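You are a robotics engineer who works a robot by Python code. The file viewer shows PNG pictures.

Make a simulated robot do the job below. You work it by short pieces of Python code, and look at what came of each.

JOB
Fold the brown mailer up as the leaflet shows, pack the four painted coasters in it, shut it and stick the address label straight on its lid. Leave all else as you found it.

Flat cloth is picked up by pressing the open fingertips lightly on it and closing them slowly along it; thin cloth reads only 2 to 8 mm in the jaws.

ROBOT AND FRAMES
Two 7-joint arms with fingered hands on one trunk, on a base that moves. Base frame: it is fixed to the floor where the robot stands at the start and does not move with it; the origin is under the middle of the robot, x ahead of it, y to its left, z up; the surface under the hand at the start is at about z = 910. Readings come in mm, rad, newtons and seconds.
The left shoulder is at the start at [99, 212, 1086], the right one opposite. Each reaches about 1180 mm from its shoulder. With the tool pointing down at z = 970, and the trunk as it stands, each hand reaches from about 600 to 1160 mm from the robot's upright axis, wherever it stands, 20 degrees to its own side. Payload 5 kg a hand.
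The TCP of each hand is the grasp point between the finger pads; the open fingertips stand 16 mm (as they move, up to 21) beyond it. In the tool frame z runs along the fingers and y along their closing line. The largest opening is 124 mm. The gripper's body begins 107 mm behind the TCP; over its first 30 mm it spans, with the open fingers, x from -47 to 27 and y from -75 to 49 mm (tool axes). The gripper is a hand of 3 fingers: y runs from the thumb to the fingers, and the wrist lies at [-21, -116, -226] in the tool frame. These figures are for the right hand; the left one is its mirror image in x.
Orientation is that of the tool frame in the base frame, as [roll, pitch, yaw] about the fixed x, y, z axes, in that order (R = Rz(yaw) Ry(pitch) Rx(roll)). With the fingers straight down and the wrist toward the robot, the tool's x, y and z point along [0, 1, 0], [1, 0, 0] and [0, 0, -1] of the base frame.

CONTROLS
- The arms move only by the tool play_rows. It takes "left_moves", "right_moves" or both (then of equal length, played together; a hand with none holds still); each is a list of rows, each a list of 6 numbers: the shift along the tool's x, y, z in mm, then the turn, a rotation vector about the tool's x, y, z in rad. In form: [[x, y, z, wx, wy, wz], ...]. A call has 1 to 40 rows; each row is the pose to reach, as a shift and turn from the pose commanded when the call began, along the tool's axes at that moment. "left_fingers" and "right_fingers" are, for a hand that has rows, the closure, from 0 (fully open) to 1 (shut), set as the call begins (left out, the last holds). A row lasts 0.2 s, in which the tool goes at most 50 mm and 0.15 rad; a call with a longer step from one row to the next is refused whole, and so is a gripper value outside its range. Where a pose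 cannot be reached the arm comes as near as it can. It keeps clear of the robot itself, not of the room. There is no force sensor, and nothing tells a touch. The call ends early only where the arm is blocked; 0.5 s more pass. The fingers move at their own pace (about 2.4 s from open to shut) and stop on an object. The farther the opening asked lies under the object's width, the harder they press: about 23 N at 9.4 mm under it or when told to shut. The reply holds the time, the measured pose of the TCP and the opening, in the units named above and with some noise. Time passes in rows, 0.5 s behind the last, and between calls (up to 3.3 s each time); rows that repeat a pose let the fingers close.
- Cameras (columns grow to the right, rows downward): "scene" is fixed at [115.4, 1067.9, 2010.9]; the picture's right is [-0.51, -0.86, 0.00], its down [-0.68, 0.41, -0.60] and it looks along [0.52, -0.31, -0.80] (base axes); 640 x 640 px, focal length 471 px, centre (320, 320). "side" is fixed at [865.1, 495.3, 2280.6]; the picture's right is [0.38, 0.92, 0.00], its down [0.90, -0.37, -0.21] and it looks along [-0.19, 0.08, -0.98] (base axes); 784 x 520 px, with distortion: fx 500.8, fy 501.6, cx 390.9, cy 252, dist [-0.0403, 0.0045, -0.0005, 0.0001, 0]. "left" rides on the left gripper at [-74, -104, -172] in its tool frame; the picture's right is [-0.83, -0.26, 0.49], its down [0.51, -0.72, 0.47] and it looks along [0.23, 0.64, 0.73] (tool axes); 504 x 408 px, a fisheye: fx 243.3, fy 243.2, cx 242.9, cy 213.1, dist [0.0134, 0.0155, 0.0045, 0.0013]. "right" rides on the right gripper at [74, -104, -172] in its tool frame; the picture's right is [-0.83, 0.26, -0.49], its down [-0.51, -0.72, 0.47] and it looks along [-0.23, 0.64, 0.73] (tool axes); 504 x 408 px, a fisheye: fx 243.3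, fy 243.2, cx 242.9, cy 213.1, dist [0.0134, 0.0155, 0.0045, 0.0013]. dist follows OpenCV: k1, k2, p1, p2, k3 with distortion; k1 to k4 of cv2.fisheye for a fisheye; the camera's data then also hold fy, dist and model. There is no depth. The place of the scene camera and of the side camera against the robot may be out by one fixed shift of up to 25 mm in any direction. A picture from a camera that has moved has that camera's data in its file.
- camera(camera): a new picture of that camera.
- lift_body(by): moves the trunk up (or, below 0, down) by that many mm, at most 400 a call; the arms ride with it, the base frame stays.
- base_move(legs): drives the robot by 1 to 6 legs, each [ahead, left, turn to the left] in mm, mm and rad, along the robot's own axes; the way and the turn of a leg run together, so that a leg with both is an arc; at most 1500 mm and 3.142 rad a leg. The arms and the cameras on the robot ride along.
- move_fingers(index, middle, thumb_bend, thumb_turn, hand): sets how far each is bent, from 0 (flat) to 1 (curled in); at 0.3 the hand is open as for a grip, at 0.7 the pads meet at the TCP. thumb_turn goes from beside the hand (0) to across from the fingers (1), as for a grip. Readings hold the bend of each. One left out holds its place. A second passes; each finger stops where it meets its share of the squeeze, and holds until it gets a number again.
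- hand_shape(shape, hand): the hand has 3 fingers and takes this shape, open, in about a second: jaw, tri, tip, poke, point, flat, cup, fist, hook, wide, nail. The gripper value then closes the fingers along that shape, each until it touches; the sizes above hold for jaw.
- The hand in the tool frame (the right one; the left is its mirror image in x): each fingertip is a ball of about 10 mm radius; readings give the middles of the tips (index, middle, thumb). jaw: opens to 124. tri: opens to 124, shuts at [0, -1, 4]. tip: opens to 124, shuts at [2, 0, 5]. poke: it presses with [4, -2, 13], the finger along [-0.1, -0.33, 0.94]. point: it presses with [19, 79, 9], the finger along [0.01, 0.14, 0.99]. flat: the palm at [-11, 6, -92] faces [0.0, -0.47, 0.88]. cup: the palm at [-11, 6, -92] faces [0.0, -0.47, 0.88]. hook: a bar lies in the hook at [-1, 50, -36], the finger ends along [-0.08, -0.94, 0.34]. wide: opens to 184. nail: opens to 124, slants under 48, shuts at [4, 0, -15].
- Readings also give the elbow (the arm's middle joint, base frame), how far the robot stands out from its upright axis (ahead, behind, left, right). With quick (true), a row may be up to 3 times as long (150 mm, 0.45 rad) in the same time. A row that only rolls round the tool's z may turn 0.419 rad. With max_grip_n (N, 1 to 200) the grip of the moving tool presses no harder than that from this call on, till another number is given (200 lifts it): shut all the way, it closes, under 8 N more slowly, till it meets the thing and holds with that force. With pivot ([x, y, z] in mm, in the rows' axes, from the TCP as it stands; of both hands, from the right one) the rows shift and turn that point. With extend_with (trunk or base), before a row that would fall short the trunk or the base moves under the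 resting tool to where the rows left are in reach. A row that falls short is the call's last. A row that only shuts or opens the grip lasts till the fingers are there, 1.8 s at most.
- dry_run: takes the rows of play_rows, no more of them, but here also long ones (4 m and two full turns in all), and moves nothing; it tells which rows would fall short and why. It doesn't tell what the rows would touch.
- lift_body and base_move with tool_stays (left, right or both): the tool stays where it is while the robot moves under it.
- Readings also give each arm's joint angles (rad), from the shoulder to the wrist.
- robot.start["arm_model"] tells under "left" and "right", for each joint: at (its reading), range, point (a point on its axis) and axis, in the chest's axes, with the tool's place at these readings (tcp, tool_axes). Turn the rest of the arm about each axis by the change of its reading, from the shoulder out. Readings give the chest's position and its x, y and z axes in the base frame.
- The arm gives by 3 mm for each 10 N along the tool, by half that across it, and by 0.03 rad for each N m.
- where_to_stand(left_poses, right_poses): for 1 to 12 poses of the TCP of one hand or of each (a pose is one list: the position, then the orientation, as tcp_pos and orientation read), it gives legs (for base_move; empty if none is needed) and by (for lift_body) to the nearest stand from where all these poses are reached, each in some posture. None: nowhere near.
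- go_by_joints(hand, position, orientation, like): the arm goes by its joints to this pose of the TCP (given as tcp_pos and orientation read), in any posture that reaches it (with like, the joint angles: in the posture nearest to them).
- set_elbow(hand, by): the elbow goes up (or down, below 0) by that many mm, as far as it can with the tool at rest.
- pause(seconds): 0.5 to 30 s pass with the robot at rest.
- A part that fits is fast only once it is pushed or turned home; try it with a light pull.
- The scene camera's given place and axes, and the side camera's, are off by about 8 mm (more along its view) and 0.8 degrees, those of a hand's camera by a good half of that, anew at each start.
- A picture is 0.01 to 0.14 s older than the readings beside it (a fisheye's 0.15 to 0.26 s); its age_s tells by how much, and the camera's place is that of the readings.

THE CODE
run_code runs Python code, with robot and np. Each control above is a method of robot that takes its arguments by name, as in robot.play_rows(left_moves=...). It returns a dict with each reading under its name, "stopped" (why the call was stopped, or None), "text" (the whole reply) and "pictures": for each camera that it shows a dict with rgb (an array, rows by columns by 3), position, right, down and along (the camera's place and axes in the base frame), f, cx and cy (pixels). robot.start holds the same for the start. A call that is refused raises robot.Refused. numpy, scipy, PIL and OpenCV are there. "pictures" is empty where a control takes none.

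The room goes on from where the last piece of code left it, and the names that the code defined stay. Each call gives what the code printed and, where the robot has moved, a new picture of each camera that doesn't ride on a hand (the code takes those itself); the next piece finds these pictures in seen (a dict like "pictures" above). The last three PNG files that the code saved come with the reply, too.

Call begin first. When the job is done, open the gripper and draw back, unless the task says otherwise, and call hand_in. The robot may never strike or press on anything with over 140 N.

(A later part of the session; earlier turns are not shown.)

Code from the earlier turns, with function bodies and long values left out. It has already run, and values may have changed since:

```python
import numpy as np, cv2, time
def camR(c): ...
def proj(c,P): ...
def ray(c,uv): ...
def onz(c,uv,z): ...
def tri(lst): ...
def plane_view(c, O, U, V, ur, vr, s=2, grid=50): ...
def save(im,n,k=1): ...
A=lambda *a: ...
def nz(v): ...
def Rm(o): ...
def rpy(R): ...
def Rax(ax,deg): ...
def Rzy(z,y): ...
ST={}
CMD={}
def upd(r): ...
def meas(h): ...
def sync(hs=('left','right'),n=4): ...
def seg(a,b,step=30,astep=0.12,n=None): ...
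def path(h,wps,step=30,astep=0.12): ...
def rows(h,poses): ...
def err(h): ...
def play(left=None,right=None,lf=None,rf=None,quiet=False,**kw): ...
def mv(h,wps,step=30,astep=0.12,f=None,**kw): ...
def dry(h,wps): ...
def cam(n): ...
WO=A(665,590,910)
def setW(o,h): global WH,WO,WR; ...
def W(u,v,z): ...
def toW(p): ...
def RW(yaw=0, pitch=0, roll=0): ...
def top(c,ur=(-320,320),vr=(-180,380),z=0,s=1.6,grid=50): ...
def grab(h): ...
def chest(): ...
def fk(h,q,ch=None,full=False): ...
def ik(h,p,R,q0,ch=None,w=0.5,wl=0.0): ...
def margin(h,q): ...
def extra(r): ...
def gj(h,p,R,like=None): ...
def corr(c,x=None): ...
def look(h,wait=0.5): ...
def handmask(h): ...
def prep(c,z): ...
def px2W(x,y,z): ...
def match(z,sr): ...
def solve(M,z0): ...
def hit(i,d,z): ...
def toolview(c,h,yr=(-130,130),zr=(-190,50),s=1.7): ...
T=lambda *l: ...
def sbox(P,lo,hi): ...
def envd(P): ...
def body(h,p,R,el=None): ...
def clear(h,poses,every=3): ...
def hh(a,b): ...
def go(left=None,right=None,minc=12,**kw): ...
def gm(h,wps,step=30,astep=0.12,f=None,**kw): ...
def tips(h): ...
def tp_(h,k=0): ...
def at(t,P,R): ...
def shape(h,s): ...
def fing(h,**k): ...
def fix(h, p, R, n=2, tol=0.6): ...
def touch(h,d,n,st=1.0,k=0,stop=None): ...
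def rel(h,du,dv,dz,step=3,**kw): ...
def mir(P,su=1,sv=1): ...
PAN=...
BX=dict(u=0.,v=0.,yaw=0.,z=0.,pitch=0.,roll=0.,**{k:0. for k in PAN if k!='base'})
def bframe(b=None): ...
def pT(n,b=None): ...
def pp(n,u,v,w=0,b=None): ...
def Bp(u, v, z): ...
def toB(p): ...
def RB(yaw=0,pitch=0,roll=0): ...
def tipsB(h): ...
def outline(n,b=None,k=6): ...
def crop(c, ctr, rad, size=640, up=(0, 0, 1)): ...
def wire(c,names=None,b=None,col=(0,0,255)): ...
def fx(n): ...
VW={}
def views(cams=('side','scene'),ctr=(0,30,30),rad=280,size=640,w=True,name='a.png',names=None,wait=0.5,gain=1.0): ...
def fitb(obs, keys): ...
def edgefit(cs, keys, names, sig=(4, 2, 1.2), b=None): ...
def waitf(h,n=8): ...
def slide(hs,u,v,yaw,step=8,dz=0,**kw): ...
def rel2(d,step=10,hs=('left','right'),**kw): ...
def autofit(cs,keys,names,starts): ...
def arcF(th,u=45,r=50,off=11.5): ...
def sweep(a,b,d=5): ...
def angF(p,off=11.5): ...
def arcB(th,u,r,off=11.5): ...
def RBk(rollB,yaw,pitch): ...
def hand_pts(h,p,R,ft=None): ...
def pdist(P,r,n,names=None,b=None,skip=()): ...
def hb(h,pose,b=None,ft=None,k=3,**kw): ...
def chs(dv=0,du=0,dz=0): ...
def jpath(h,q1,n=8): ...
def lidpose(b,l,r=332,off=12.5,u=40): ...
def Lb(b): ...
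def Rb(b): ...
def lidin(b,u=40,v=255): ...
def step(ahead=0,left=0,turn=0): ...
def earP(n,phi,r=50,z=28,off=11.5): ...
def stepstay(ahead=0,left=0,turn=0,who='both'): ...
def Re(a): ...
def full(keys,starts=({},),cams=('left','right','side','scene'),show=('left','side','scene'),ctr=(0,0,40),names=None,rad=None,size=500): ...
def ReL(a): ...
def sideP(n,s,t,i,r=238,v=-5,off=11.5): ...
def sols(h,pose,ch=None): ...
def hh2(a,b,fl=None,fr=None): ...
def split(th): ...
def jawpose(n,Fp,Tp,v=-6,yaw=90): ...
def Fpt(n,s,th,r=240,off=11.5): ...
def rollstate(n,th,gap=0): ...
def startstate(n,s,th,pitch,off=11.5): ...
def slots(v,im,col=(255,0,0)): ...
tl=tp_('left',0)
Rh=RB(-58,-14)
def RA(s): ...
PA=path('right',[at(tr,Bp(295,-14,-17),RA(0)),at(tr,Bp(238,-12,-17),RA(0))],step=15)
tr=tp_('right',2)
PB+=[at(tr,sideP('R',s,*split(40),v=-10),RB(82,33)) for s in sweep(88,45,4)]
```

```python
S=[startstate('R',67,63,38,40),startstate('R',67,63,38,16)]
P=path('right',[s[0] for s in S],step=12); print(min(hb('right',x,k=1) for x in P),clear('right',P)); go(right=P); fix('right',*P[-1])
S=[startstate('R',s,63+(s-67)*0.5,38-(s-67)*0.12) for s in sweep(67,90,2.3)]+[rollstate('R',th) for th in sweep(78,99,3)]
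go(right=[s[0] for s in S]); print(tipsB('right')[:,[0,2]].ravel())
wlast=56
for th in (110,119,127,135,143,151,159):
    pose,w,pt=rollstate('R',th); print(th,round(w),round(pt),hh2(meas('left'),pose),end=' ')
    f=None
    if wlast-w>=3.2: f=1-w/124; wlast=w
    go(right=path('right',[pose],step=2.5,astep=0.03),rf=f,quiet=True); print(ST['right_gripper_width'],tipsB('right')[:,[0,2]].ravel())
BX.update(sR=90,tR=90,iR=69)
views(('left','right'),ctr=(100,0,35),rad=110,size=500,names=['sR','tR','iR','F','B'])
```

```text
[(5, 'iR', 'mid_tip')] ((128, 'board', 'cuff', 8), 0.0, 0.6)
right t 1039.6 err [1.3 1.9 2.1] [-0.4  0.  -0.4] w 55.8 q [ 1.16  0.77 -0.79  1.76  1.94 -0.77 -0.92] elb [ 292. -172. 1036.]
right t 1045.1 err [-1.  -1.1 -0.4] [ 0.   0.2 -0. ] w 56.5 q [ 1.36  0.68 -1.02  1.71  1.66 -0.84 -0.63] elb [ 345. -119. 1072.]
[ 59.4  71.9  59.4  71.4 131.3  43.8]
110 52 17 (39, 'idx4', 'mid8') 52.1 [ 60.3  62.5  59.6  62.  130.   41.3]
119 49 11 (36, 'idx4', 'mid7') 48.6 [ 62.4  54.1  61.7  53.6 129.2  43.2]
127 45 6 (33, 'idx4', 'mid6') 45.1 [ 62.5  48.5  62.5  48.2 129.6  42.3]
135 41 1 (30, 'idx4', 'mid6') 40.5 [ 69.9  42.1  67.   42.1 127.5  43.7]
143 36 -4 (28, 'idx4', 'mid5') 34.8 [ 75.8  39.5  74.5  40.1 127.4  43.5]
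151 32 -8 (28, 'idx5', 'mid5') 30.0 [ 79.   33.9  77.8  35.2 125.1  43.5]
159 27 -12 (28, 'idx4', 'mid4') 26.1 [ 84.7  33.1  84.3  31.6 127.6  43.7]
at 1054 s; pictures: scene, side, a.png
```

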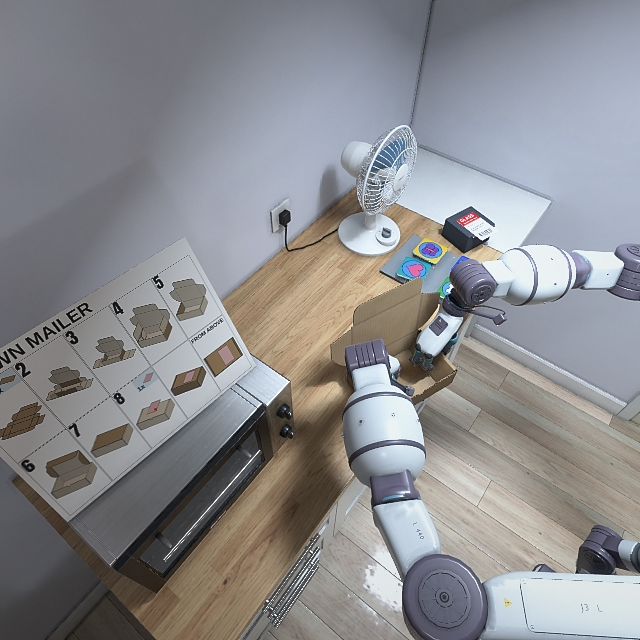

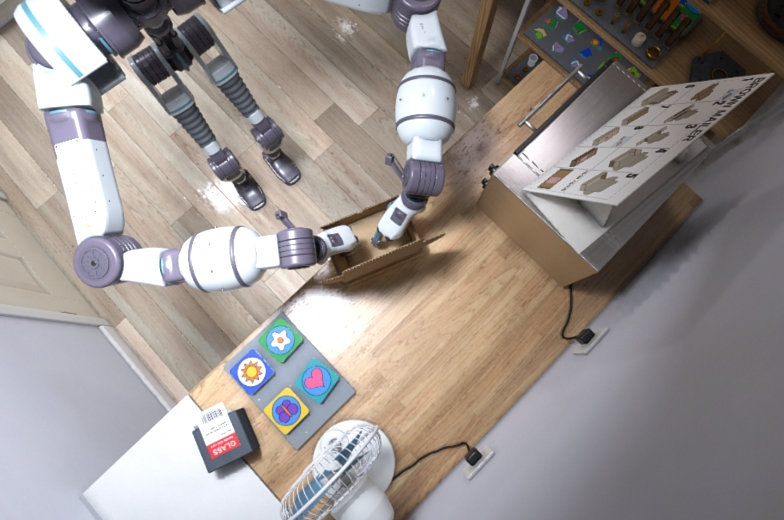

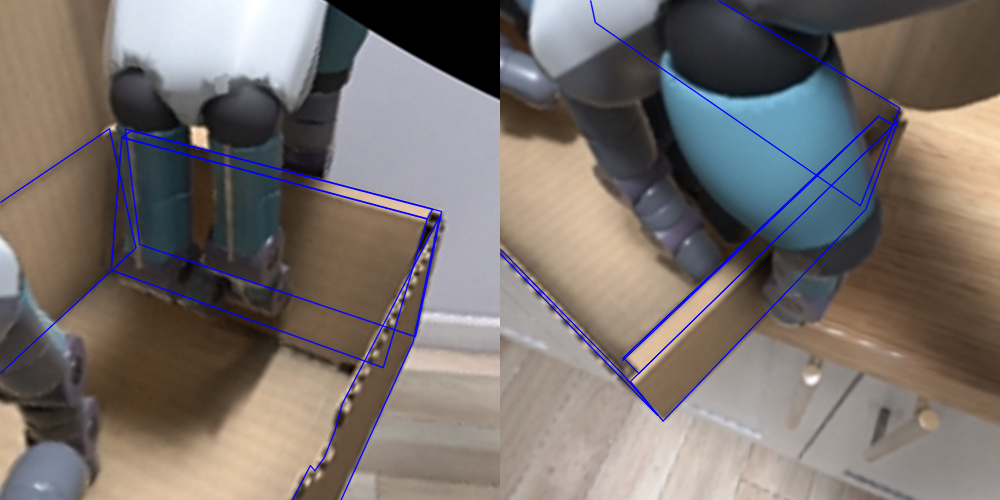

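```python
pose,w,pt=jawpose('R',A(93,29),A(128,38))
go(right=path('right',[pose],step=1.5,astep=0.03),rf=1.0,quiet=True); upd(robot.pause(seconds=1)); print(ST['right_gripper_width'],tipsB('right')[:,[0,2]].ravel())
if ST['right_gripper_width']>11:
    play(rf=1-(ST['right_gripper_width']+5)/124,quiet=True); waitf('right',3)
    pose,w,pt=jawpose('R',A(88,16),A(129.5,23)); go(right=path('right',[pose],step=3,astep=0.04),quiet=True); print(ST['right_gripper_width'],tipsB('right')[:,[0,2]].ravel())
    pose,w,pt=jawpose('R',A(96,15.5),A(128.5,21.5))
    go(right=path('right',[pose],step=1.5,astep=0.04),rf=1.0,quiet=True); upd(robot.pause(seconds=1.5)); print(ST['right_gripper_width'],tipsB('right')[:,[0,2]].ravel(),err('right'))
BX.update(iR=90)
VW['rawleft']=fx('left'); v=crop(VW['rawleft'],Bp(105,-35,15),55,500)
save(np.concatenate([np.clip(v['rgb']*1.4,0,255).astype(np.uint8),slots(v,wire(v,['iR','F','base']))],1),'a.png')
```

```text
25.1 [ 89.7  32.7  86.8  31.2 125.6  43.1]
30.6 [ 86.7  17.2  85.9  17.4 129.6  26.3]
26.4 [ 85.2  14.9  85.8  16.  125.5  23.3] (array([1.17193315, 1.21389497, 1.06979484]), array([0.62647421, 0.07528657, 0.33426773]))
at 1064 s; pictures: scene, side, a.png
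```

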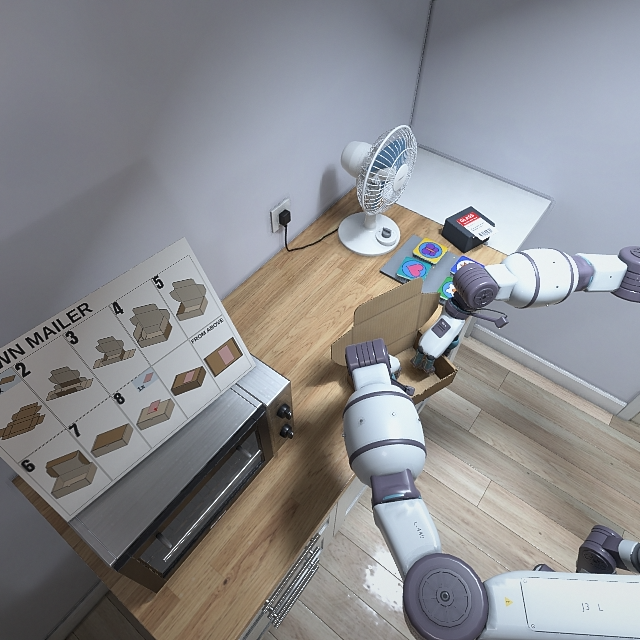

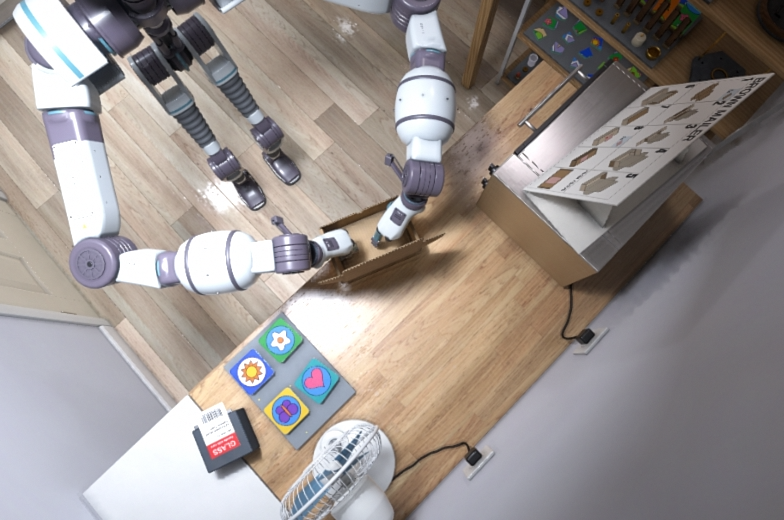

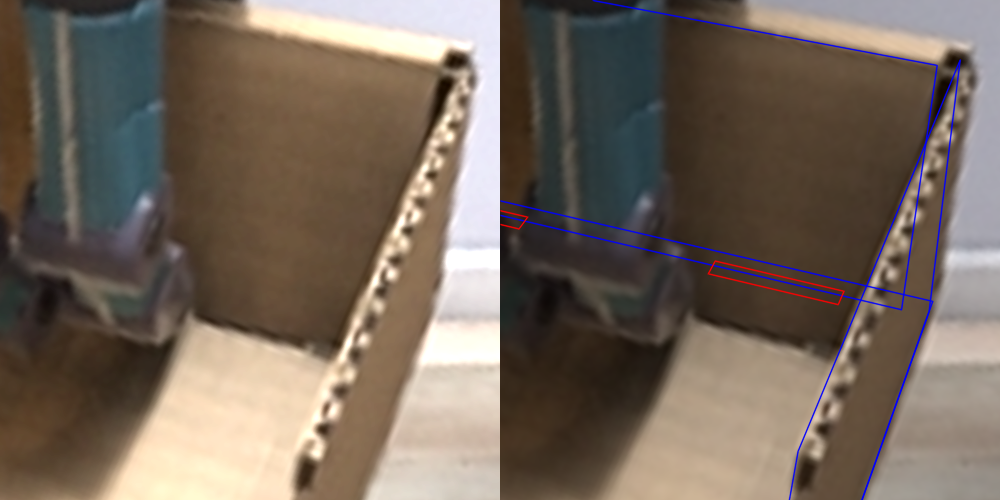

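```python
for Fz,Tz in ((17.5,20.5),(19.5,19.5),(21,18.5)):
    pose,w,pt=jawpose('R',A(96,Fz),A(128.5,Tz))
    go(right=path('right',[pose],step=1,astep=0.03),quiet=True); upd(robot.pause(seconds=0.6)); print(round(pt),ST['right_gripper_width'],tipsB('right')[:,[0,2]].ravel())
    if ST['right_gripper_width']<11.5: break
VW['rawleft']=fx('left'); v=crop(VW['rawleft'],Bp(105,-35,15),55,450)
save(np.concatenate([np.clip(v['rgb']*1.4,0,255).astype(np.uint8),slots(v,wire(v,['iR','F','base']))],1),'a.png')
```

```text
-5 15.6 [ 98.1  16.   98.1  15.9 121.3  22.2]
0 13.1 [ 97.6  17.9  97.3  18.  121.3  20.2]
4 12.7 [ 97.8  19.   97.5  19.  121.5  19.5]
at 1070 s; pictures: scene, side, a.png
```

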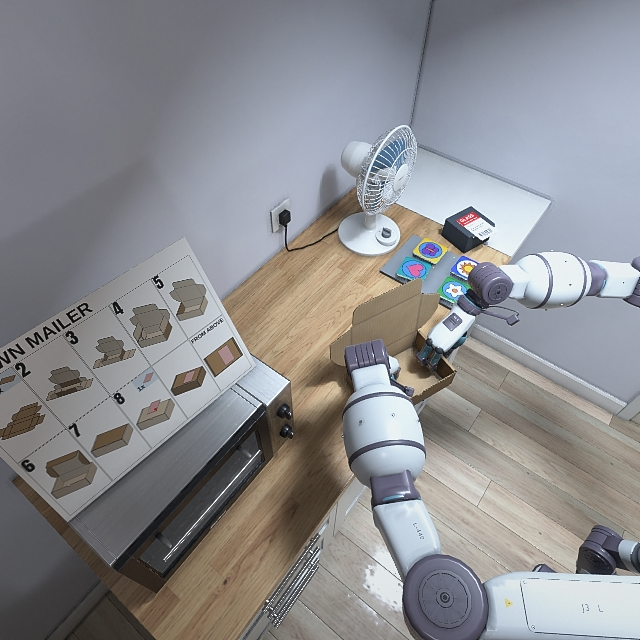

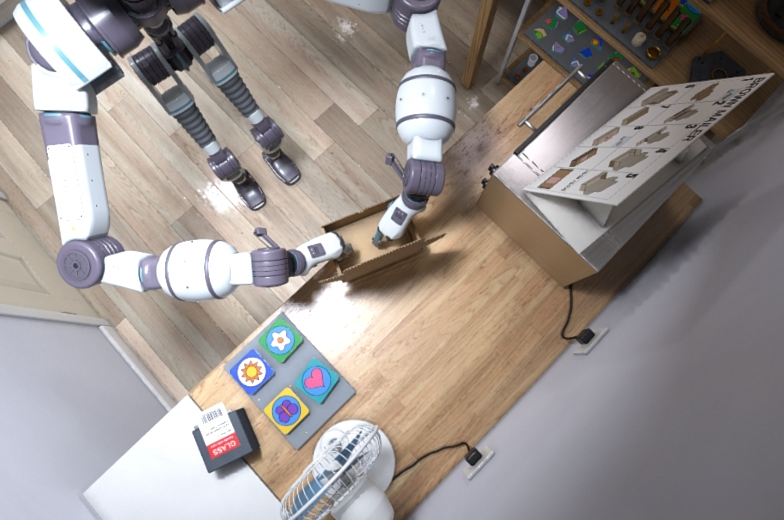

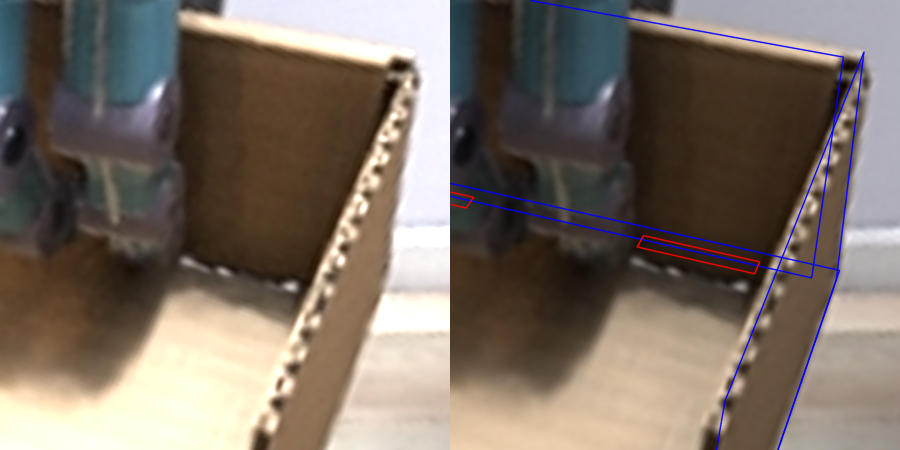

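```python
pose,w,pt=jawpose('R',A(95,16),A(127.5,21.5))
go(right=path('right',[pose],step=1,astep=0.03),quiet=True); upd(robot.pause(seconds=0.6)); print(ST['right_gripper_width'],tipsB('right')[:,[0,2]].ravel())
play(rf=0.68,quiet=True); waitf('right',3)
mv('right',[(CMD['right'][0]+A(0,0,85),None)],step=10,quiet=True); sync(('right',),1)
gm('right',[(Bp(150,-70,160),RB(50,5))],quiet=True)
mv('left',[(CMD['left'][0]+A(0,0,28),None)],step=4,quiet=True); sync(('left',),1)
P=path('left',[at(tl,Bp(-15,0,130),Rh),at(tl,Bp(-130,-40,170),RB(-45,0))],step=25); print(min(hb('left',x,k=1) for x in P)); go(left=P,quiet=True)
NM=['B','lid','F','dR','dL','sR','iR','sL','iL','tuck']
full(['u','v','yaw','sL','sR','F','B','lid'],[{}],show=('left','right','side'),ctr=(0,0,40),rad={'left':140,'right':140,'side':180,'scene':200})
save(np.concatenate([VW[k]['rgb'] for k in ('left','right','side')],1),'a.png')
```

```text
12.3 [ 97.5  16.3  97.4  18.1 122.1  22. ]
[(35, 'base', 'idx_tip')]
{'u': -12.8, 'v': -129.3, 'yaw': -15.5, 'sL': 89.7, 'sR': 90.1, 'F': 87.7, 'B': 87.6, 'lid': -3.6} 0.855
at 1086 s; pictures: scene, side, a.png
```

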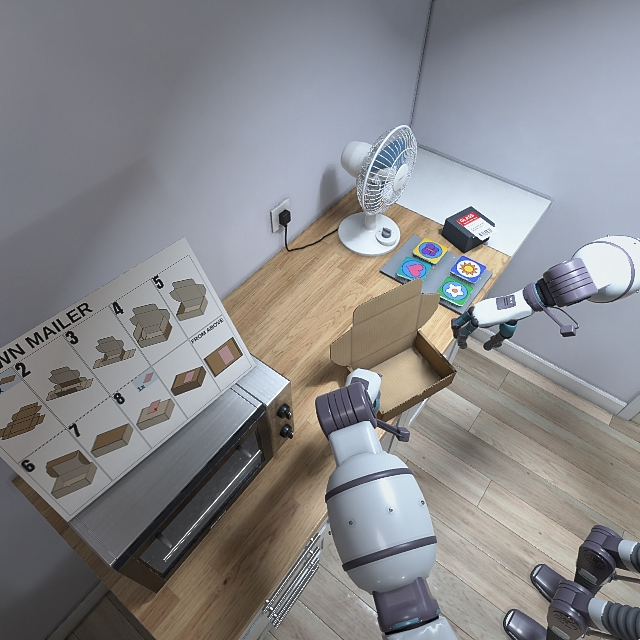

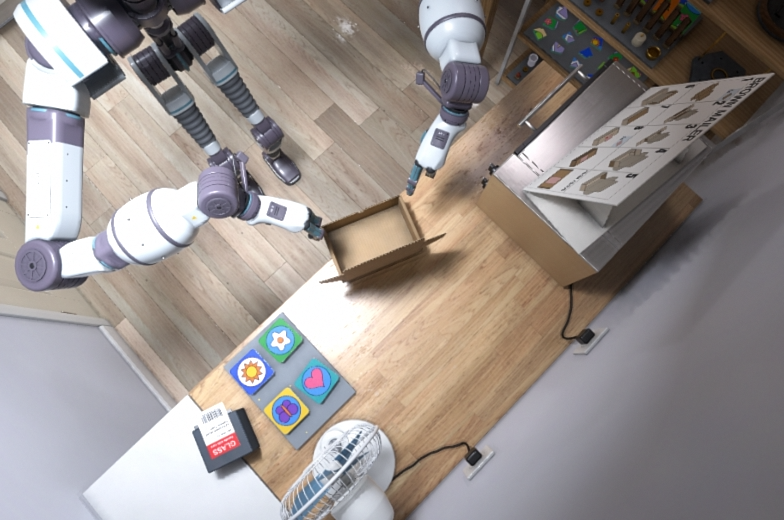

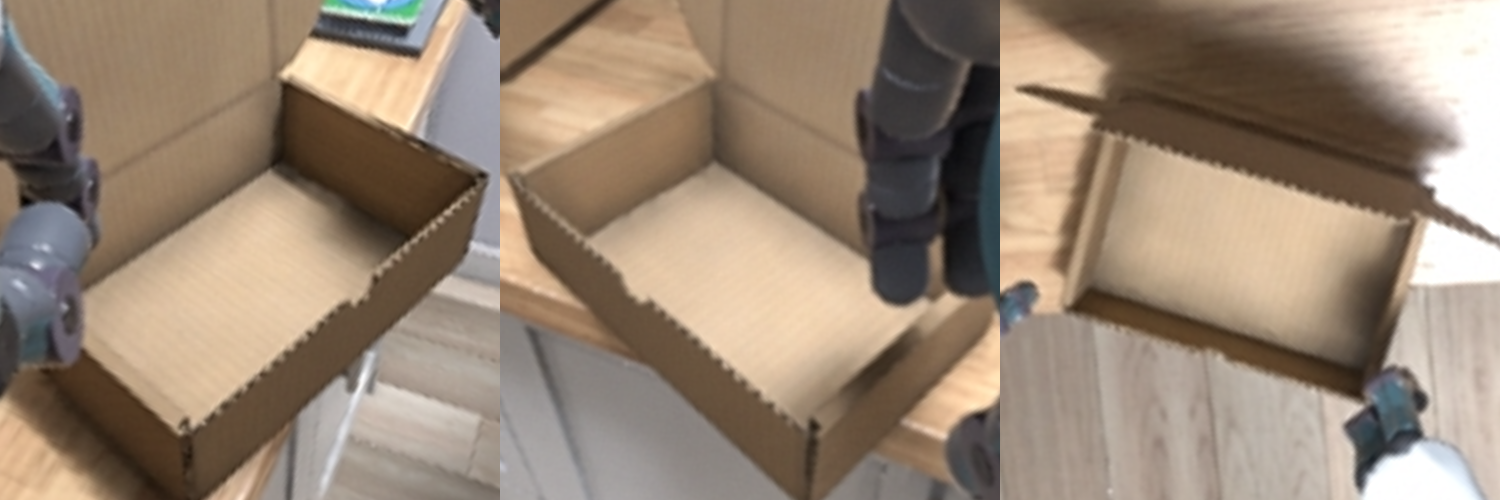

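```python
gm('left',[at(tl,W(-230,-210,220),RW(-30,0))],quiet=True)
R0=RB(0,0)
P=path('right',[(Bp(40,-76,135),R0),(Bp(40,-76,45),R0)],step=15); print(min(hb('right',x,k=1) for x in P),clear('right',P)); go(right=P); fix('right',*P[-1])
play(rf=1.0,quiet=True); upd(robot.pause(seconds=0.6))
slide(('right',),45,-72,5.4,step=6)
full(['u','v','yaw'],[{},dict(yaw=2),dict(yaw=8)],cams=('side','scene','left'),show=('side',),size=420)
```

```text
[(18, 'F', 'idx_tip')] ((122, 'counter', 'knuckle', 13), 0.0, 0.28)
right t 1091.7 err [-2.6  0.4 -2.1] [-0.   0.1  0.3] w 41.8 q [ 1.66  0.35 -1.45  1.9   0.65 -1.78  1.68] elb [ 411.   55. 1144.]
right t 1100.3 err [ 2.3 -0.3 -0.8] [ 0.  -0.1  0.1] w 0.3 q [ 1.7   0.57 -1.45  1.85  0.74 -1.36  1.22] elb [ 407.  -51. 1171.]
{'u': 36.0, 'v': -79.2, 'yaw': 10.8} 0.873
at 1101 s; pictures: scene, side, a.png
```

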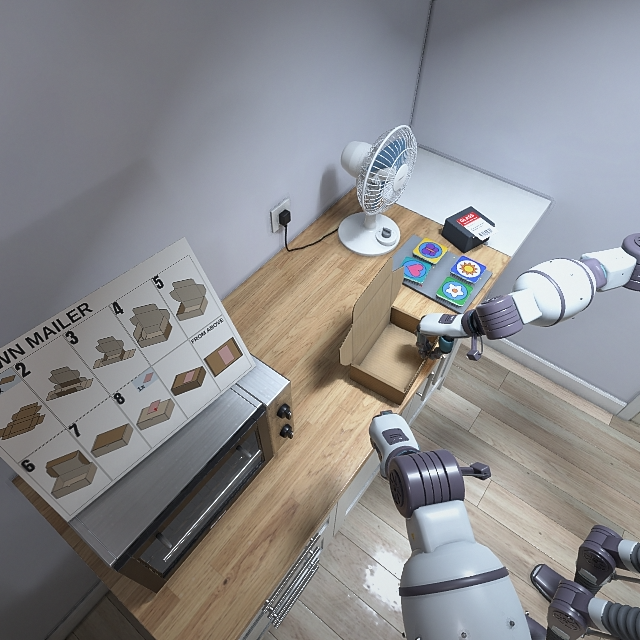

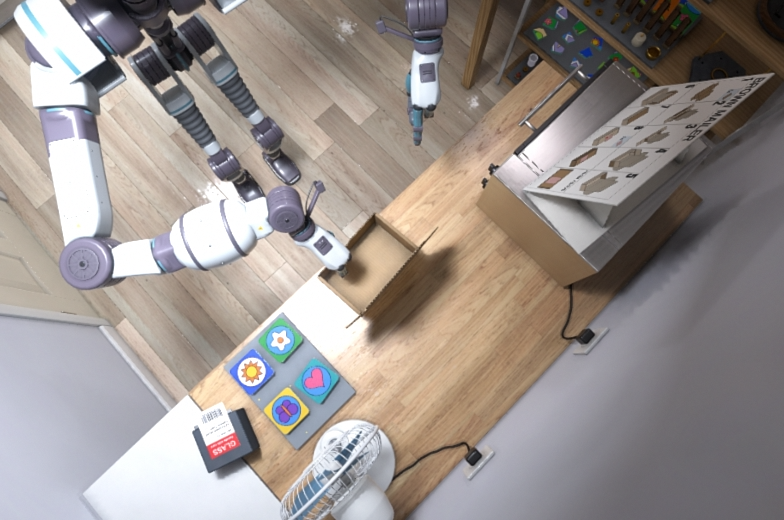

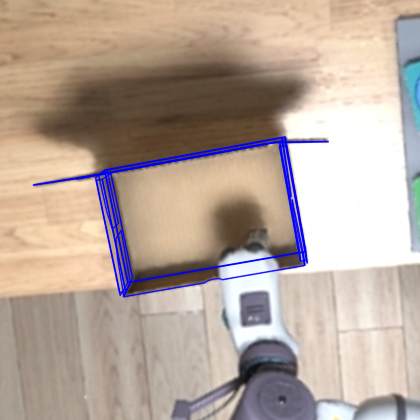

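```python
slide(('right',),42,-66,5.0,step=4,quiet=True)
play(rf=0.68,quiet=True); waitf('right')
mv('right',[(CMD['right'][0]+A(0,0,100),None)],step=12,quiet=True); sync(('right',),1)
gm('right',[(W(300,-160,200),RW(10,0))],quiet=True,f=0)
step(60,-60)
CC=[]
for (u,v,z,yw,pt) in [(430,-20,150,0,0),(470,60,130,20,0),(420,-120,100,10,25)]:
    gm('right',[(W(u,v,z),RW(yw,pt))],quiet=True); CC.append(look('right',0.8))
ims=[plane_view(c,W(0,0,22),WR[:,0],WR[:,1],(250,530),(-160,200),1.7,50) for c in CC]
save(np.concatenate(ims,1),'a.png')
```

```text
base [-89.4, 203.5, 0.277] [ 151. -789.  380.] None []
at 1120 s; pictures: scene, side, a.png
```

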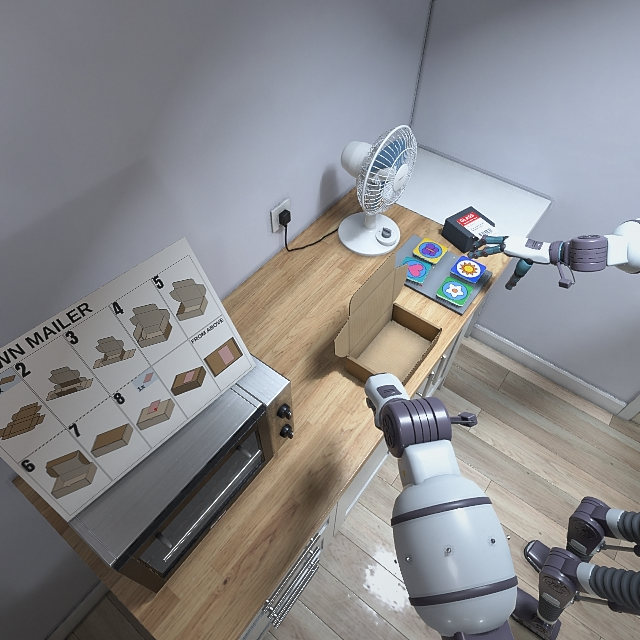

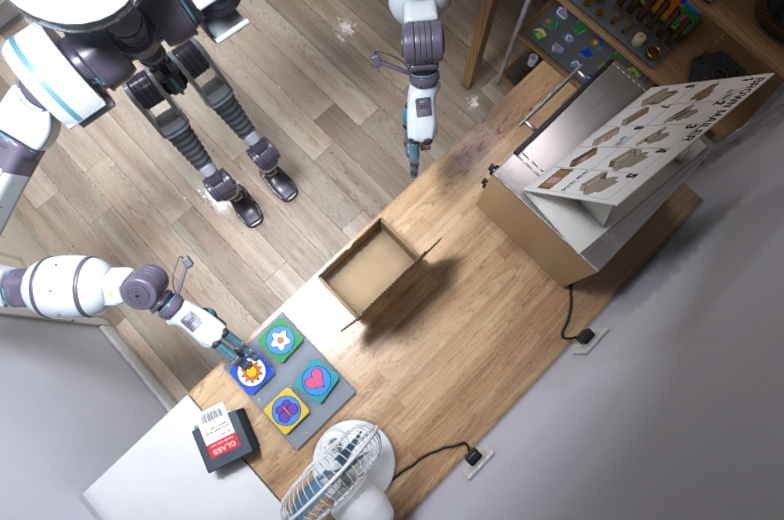

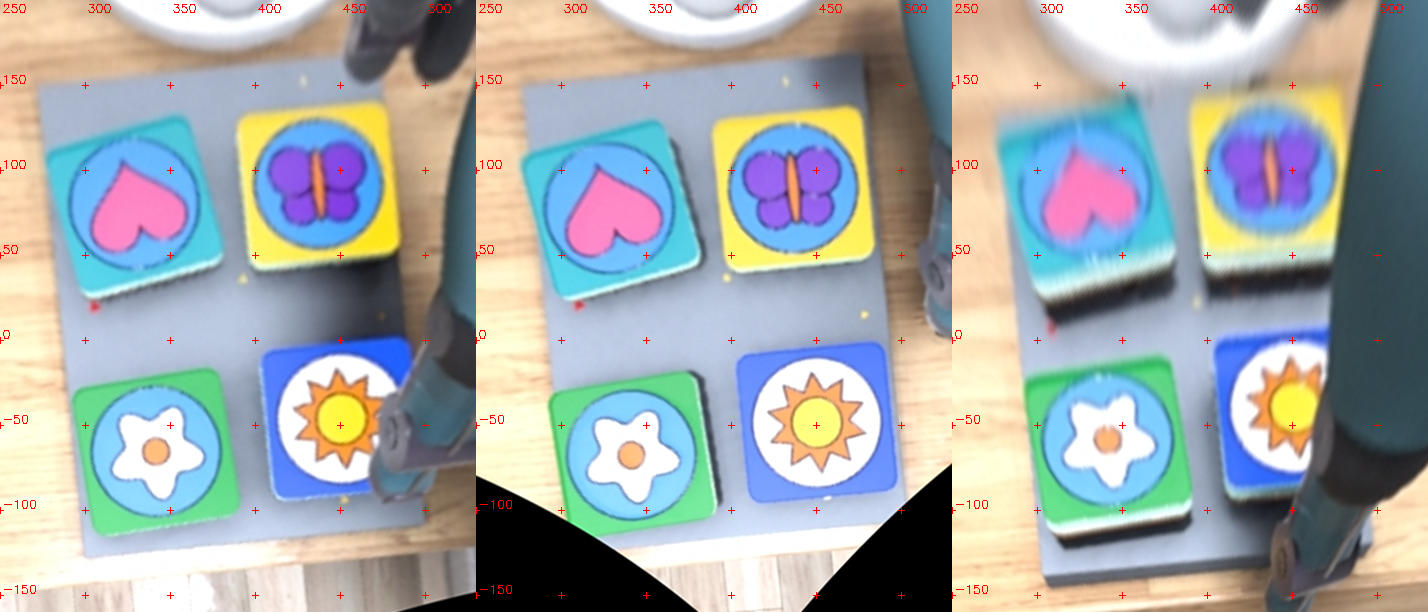

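```python
gm('right',[(W(440,-150,60),RW(5,50))],quiet=True); CC.append(look('right',0.8))
print(toW(CC[-1]['position']))
# best height of each coaster top by agreement between the views
CO={'heart':(329,80),'butterfly':(437,89),'flower':(342,-66),'sun':(451,-47)}
for k,(u,v) in CO.items():
    best=[]
    for z in np.arange(18,40,0.5):
        a=[plane_view(c,W(u,v,z),WR[:,0],WR[:,1],(-30,8 if k in('sun','butterfly') else 30),(-32,28),1.5,0).astype(float) for c in CC[:3]]
        a=[(x-x.mean((0,1)))/x.std() for x in a]; best.append((np.mean(a[0]*a[2])+np.mean(a[1]*a[2])+np.mean(a[0]*a[1]),z))
    print(k,max(best))
v=crop(CC[-1],W(380,-70,20),110,800); save(v['rgb'][150:650],'a.png')
```

```text
[ 385.01186303 -353.02841474   88.44511667]
heart (np.float64(2.057666149871871), np.float64(28.5))
butterfly (np.float64(1.3122656844598972), np.float64(27.5))
flower (np.float64(2.132101918467359), np.float64(28.5))
sun (np.float64(1.9906373796283428), np.float64(28.5))
at 1122 s; pictures: scene, side, a.png
```

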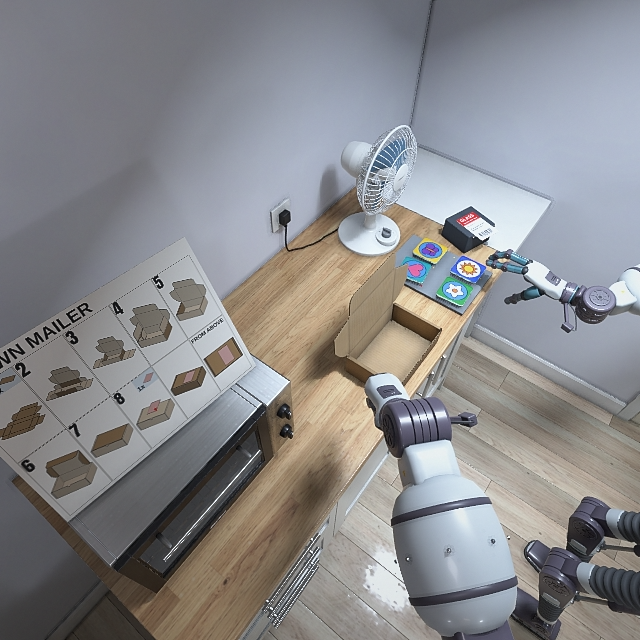

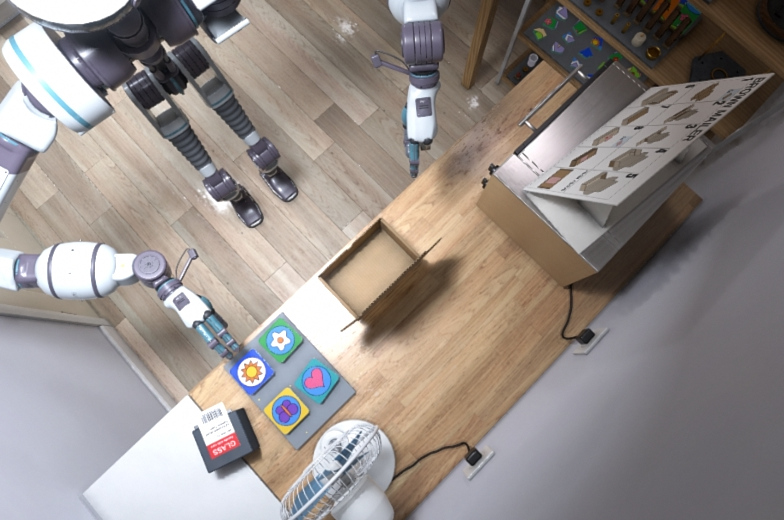

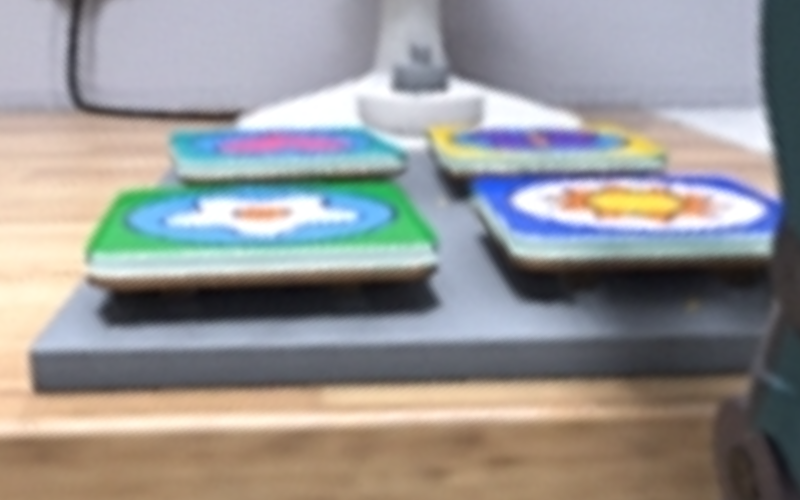

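```python
from scipy.optimize import minimize
from scipy.ndimage import map_coordinates
def sq(u,v,a,s,z):
    t=np.linspace(-.4,.4,12); P=np.concatenate([np.c_[t,0*t+.5],np.c_[0*t+.5,-t],np.c_[-t,0*t-.5],np.c_[0*t-.5,t]])*s
    P=np.c_[P,np.zeros(len(P))]@Rax([0,0,1],a).T+A(u,v,z); return WO+P@WR.T
def ring(u,v,r,z):
    t=np.linspace(0,2*np.pi,48); return WO+np.c_[u+r*np.cos(t),v+r*np.sin(t),0*t+z]@WR.T
def gradmap(c,sg=1.0):
    g=cv2.GaussianBlur(c['rgb'].astype(np.float32),(0,0),0.7); m=np.sqrt((cv2.Sobel(g,cv2.CV_32F,1,0)**2+cv2.Sobel(g,cv2.CV_32F,0,1)**2).sum(2)); return cv2.GaussianBlur(np.minimum(m,200),(0,0),sg)
GS=[gradmap(c) for c in CC[:2]]; CP={}
im=plane_view(CC[1],W(0,0,28.5),WR[:,0],WR[:,1],(260,510),(-140,160),2.2,50); 
for k,a0 in (('heart',15),('butterfly',5),('flower',7),('sun',5)):
    def f(x):
        P=np.r_[sq(*x[:4],28.5),ring(x[0],x[1],x[4],28.5)]; return -sum(map_coordinates(g,proj(c,P)[:,::-1].T,order=1).mean() for c,g in zip(CC,GS))
    x0=A(CO[k][0]+1,CO[k][1]-4,a0,87,37); s=min((minimize(f,x0+d,method='Nelder-Mead',options=dict(initial_simplex=np.r_[[x0+d],x0+d+np.eye(5)*1.5])) for d in (A(0,0,0,0,0),A(0,2,0,0,0),A(1,-2,0,0,0))),key=lambda s:s.fun)
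    CP[k]=s.x; print(k,s.x.round(1))
    for P in toW(sq(*s.x[:4],28.5)): cv2.circle(im,(int(round((P[0]-260)*2.2)),int(round((160-P[1])*2.2))),1,(255,0,0),-1)
save(im,'a.png')
```

```text
heart [330.2  74.6  15.6  87.1  36.2]
butterfly [436.1  86.2   5.6  87.   36.9]
flower [342.8 -67.    9.2  86.6  36.8]
sun [449.9 -48.3   5.6  87.3  36.9]
at 1122 s; pictures: a.png
```

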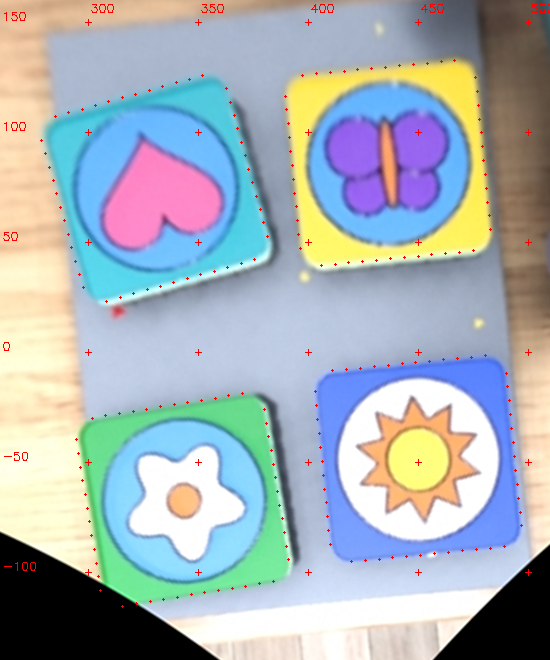

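```python
CP['heart'][1]=76; CP['butterfly'][1]=87
def pick(k):
    u,v,a=CP[k][:3]; R=RW(a); t=A(-1.5,0,4.2)
    gm('right',[at(t,W(u,v,110),R)],f=0.145,quiet=True,max_grip_n=16); waitf('right',3)
    P=at(t,W(u,v,42),R); gm('right',[P],step=15,quiet=True); fix('right',*P)
    P=at(t,W(u,v,25.3),R); gm('right',[P],step=4,quiet=True); print('fix',fix('right',*P,n=3).round(1),(tips('right')-A(u,v,0)).round(1).tolist())
    play(rf=1.0,quiet=True); upd(robot.pause(seconds=0.6)); print('grip',ST['right_gripper_width'],(tips('right')-A(u,v,0)).round(1).tolist())
    gm('right',[at(t,W(u,v,45),R)],step=4,quiet=True); gm('right',[at(t,W(u,v,115),R)],step=15,quiet=True); print('lifted',ST['right_gripper_width'])
gm('right',[(W(380,-110,140),RW(9,10))],quiet=True)
pick('flower')
c=look('right'); p,R_=meas('right'); save(np.concatenate([crop(c,p,90,450)['rgb'],crop(fx('scene'),p,110,450)['rgb']],1),'a.png')
```

```text
fix [ 0.5 -0.2 -0.2] [[-20.2, 61.4, 24.6], [3.7, 64.7, 24.2], [9.1, -63.7, 25.0]]
grip 78.5 [[-18.1, 45.6, 24.0], [6.1, 48.9, 25.0], [6.8, -53.7, 25.7]]
lifted 78.8
at 1136 s; pictures: scene, side, a.png
```

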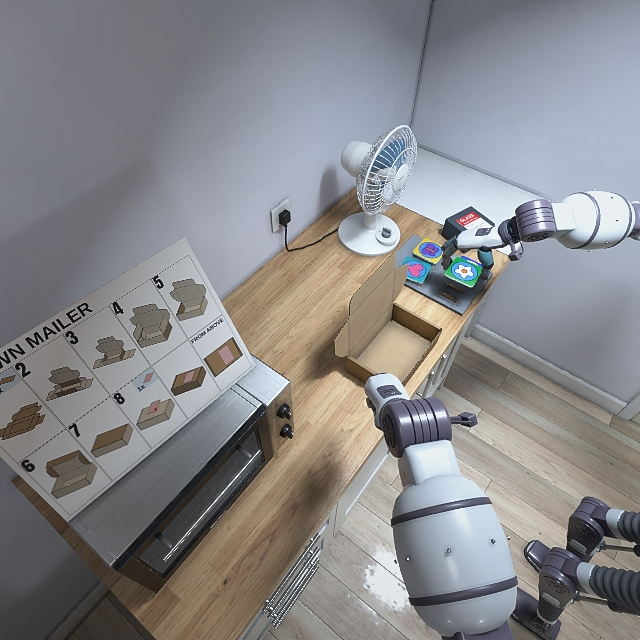

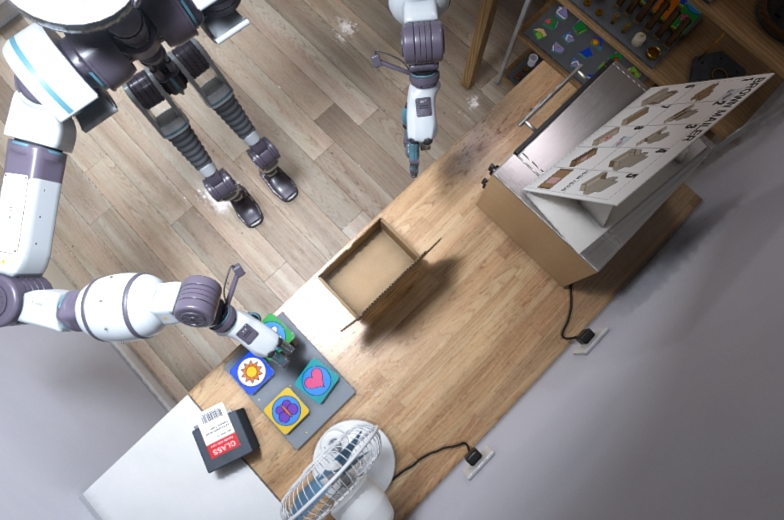

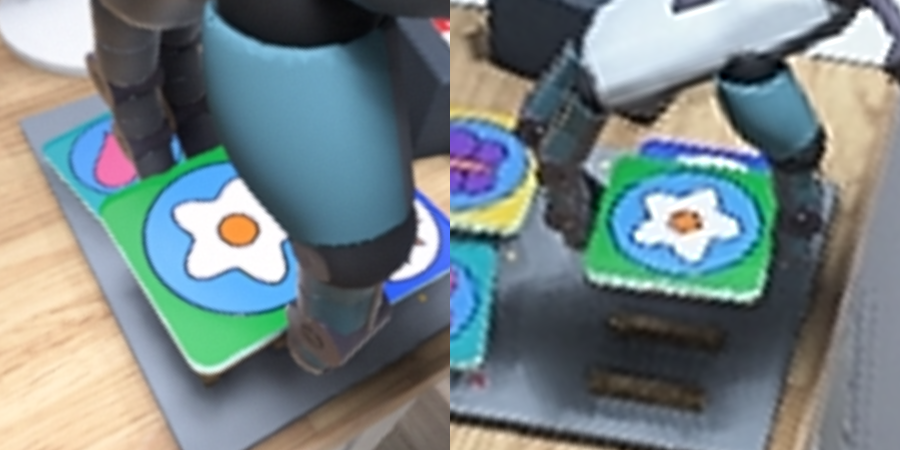

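```python
full(['u','v','yaw','B','lid','F'],[{},dict(yaw=8)],cams=('side','scene','left'),show=None)
def place(n,zlow=None):
    ft=np.array(ST['right_fingertips']); t=A(-1.5,(ft[:2,1].mean()+ft[2,1])/2,4.2); R=RB(90)
    zc=3+9.7*n+6.8   # height of the tip centres when the coaster lies on the stack
    P=path('right',[at(t,Bp(200,-45,125),RB(35)),at(t,Bp(80,-25,125),RB(75)),at(t,Bp(0,2,115),R)],step=14,astep=0.08)
    print(min(hb('right',x,k=1) for x in P)); go(right=P,quiet=True)
    Pz=at(t,Bp(0,2,zc+16),R); P=path('right',[Pz],step=10); print(min(hb('right',x,k=1,names=[k for k in PAN if k!='base']) for x in P)); go(right=P,quiet=True); fix('right',*Pz)
    Pz=at(t,Bp(0,2,zlow or zc),R); go(right=path('right',[Pz],step=2),quiet=True); print(ST['right_gripper_width'],tipsB('right').tolist(),err('right')[0].round(1))
    return t,R
t,R=place(0,12.0)
c=look('right'); p,R_=meas('right'); save(np.concatenate([crop(c,p,90,450)['rgb'],crop(fx('scene'),p,130,450)['rgb']],1),'a.png')
```

```text
{'u': 41.0, 'v': -66.2, 'yaw': 6.1, 'B': 89.0, 'lid': -4.2, 'F': 87.1} 0.867
[(29, 'tuck', 'cuff')]
[(5, 'tuck', 'wrist')]
79.6 [[-54.0, -8.3, 15.2], [-53.2, 16.8, 14.5], [47.8, 0.1, 15.3]] [-0.8  2.7  3.5]
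at 1148 s; pictures: scene, side, a.png
```

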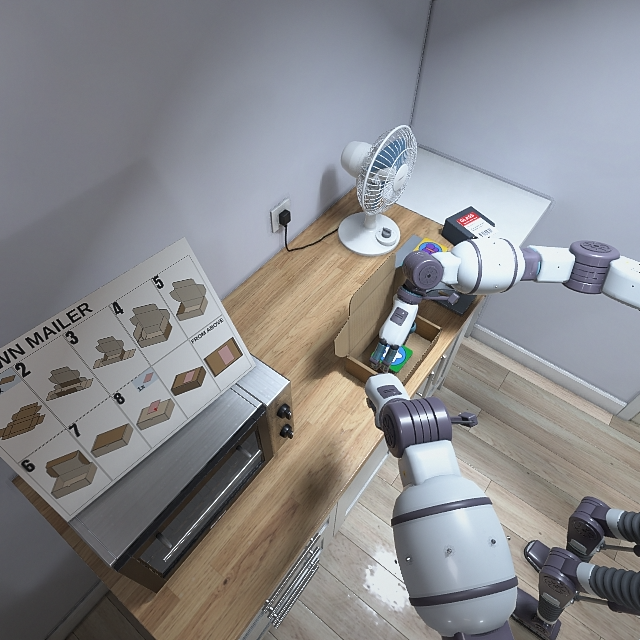

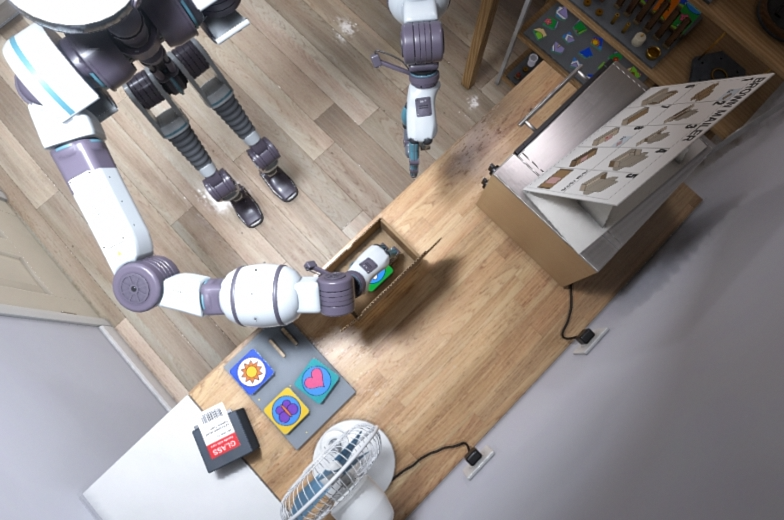

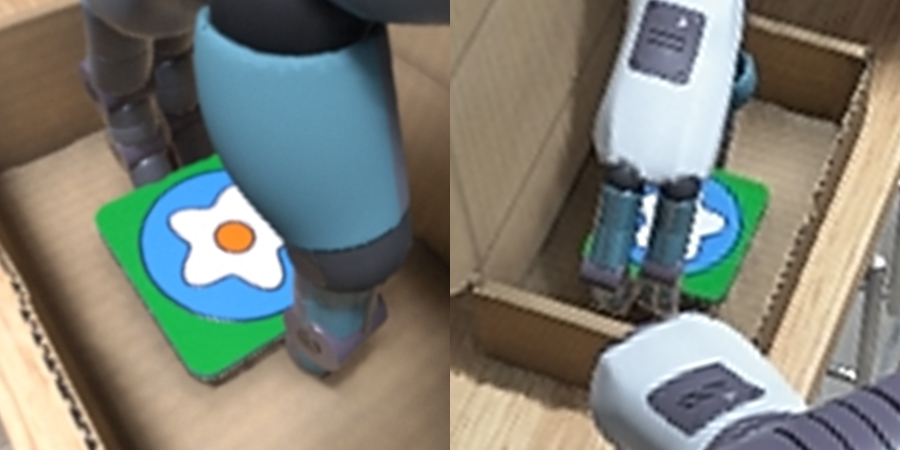

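```python
def release(t,R,up=0):
    if up: mv('right',[(CMD['right'][0]+A(0,0,up),None)],quiet=True)
    play(rf=1.0,quiet=True,max_grip_n=4); play(rf=1.0,quiet=True,max_grip_n=1); upd(robot.pause(seconds=1))
    play(rf=1-88/124,quiet=True); play(rf=1-102/124,quiet=True,max_grip_n=16); waitf('right',3); print(ST['right_gripper_width'])
    P=path('right',[(CMD['right'][0]+A(0,0,25),None)],step=5)
    go(right=P,quiet=True); P=path('right',[at(t,Bp(0,-5,120),R)],step=15); go(right=P,quiet=True)
    c=look('right'); v=crop(c,Bp(0,0,20),110,450)
    P=path('right',[at(t,Bp(80,-35,130),RB(70)),at(t,Bp(220,-55,135),RB(25))],step=25); go(right=P,quiet=True)
    return v
v1=release(t,R,2.0)
pick('sun')
c=look('right'); p,R_=meas('right'); save(np.concatenate([wire(v1,['base']),crop(c,p,90,450)['rgb']],1),'a.png')
```

```text
99.4
fix [-1.5  0.8 -1. ] [[-17.5, 60.3, 23.3], [6.4, 62.9, 24.7], [4.6, -64.6, 26.1]]
grip 79.7 [[-15.0, 48.9, 24.6], [8.3, 52.3, 24.5], [3.1, -49.8, 25.9]]
lifted 79.7
at 1174 s; pictures: scene, side, a.png
```

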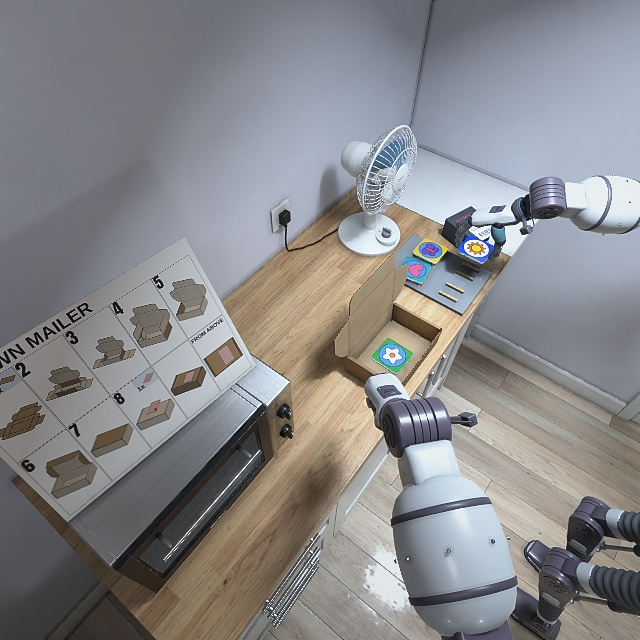

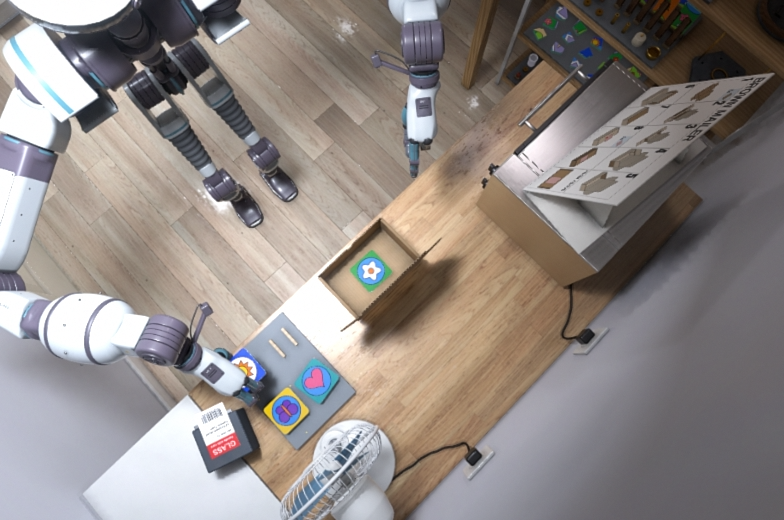

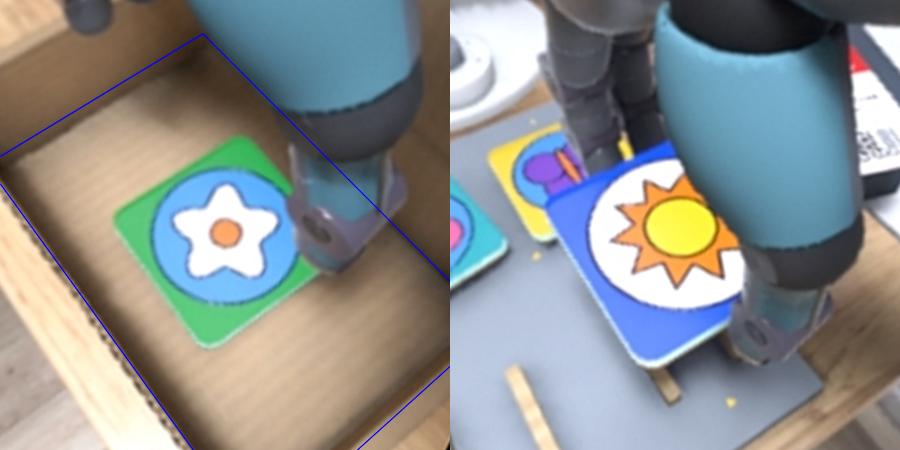

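```python
t,R=place(1)
c=look('right'); save(np.concatenate([crop(c,Bp(0,0,20),130,600)['rgb'],crop(fx('side'),Bp(0,0,20),200,600)['rgb']],1),'a.png')
```

```text
[(29, 'tuck', 'cuff')]
[(6, 'tuck', 'wrist')]
79.6 [[-50.4, -7.7, 20.3], [-51.3, 14.6, 18.7], [50.1, -0.1, 19.4]] [-1.   0.2  0.4]
at 1186 s; pictures: scene, side, a.png
```

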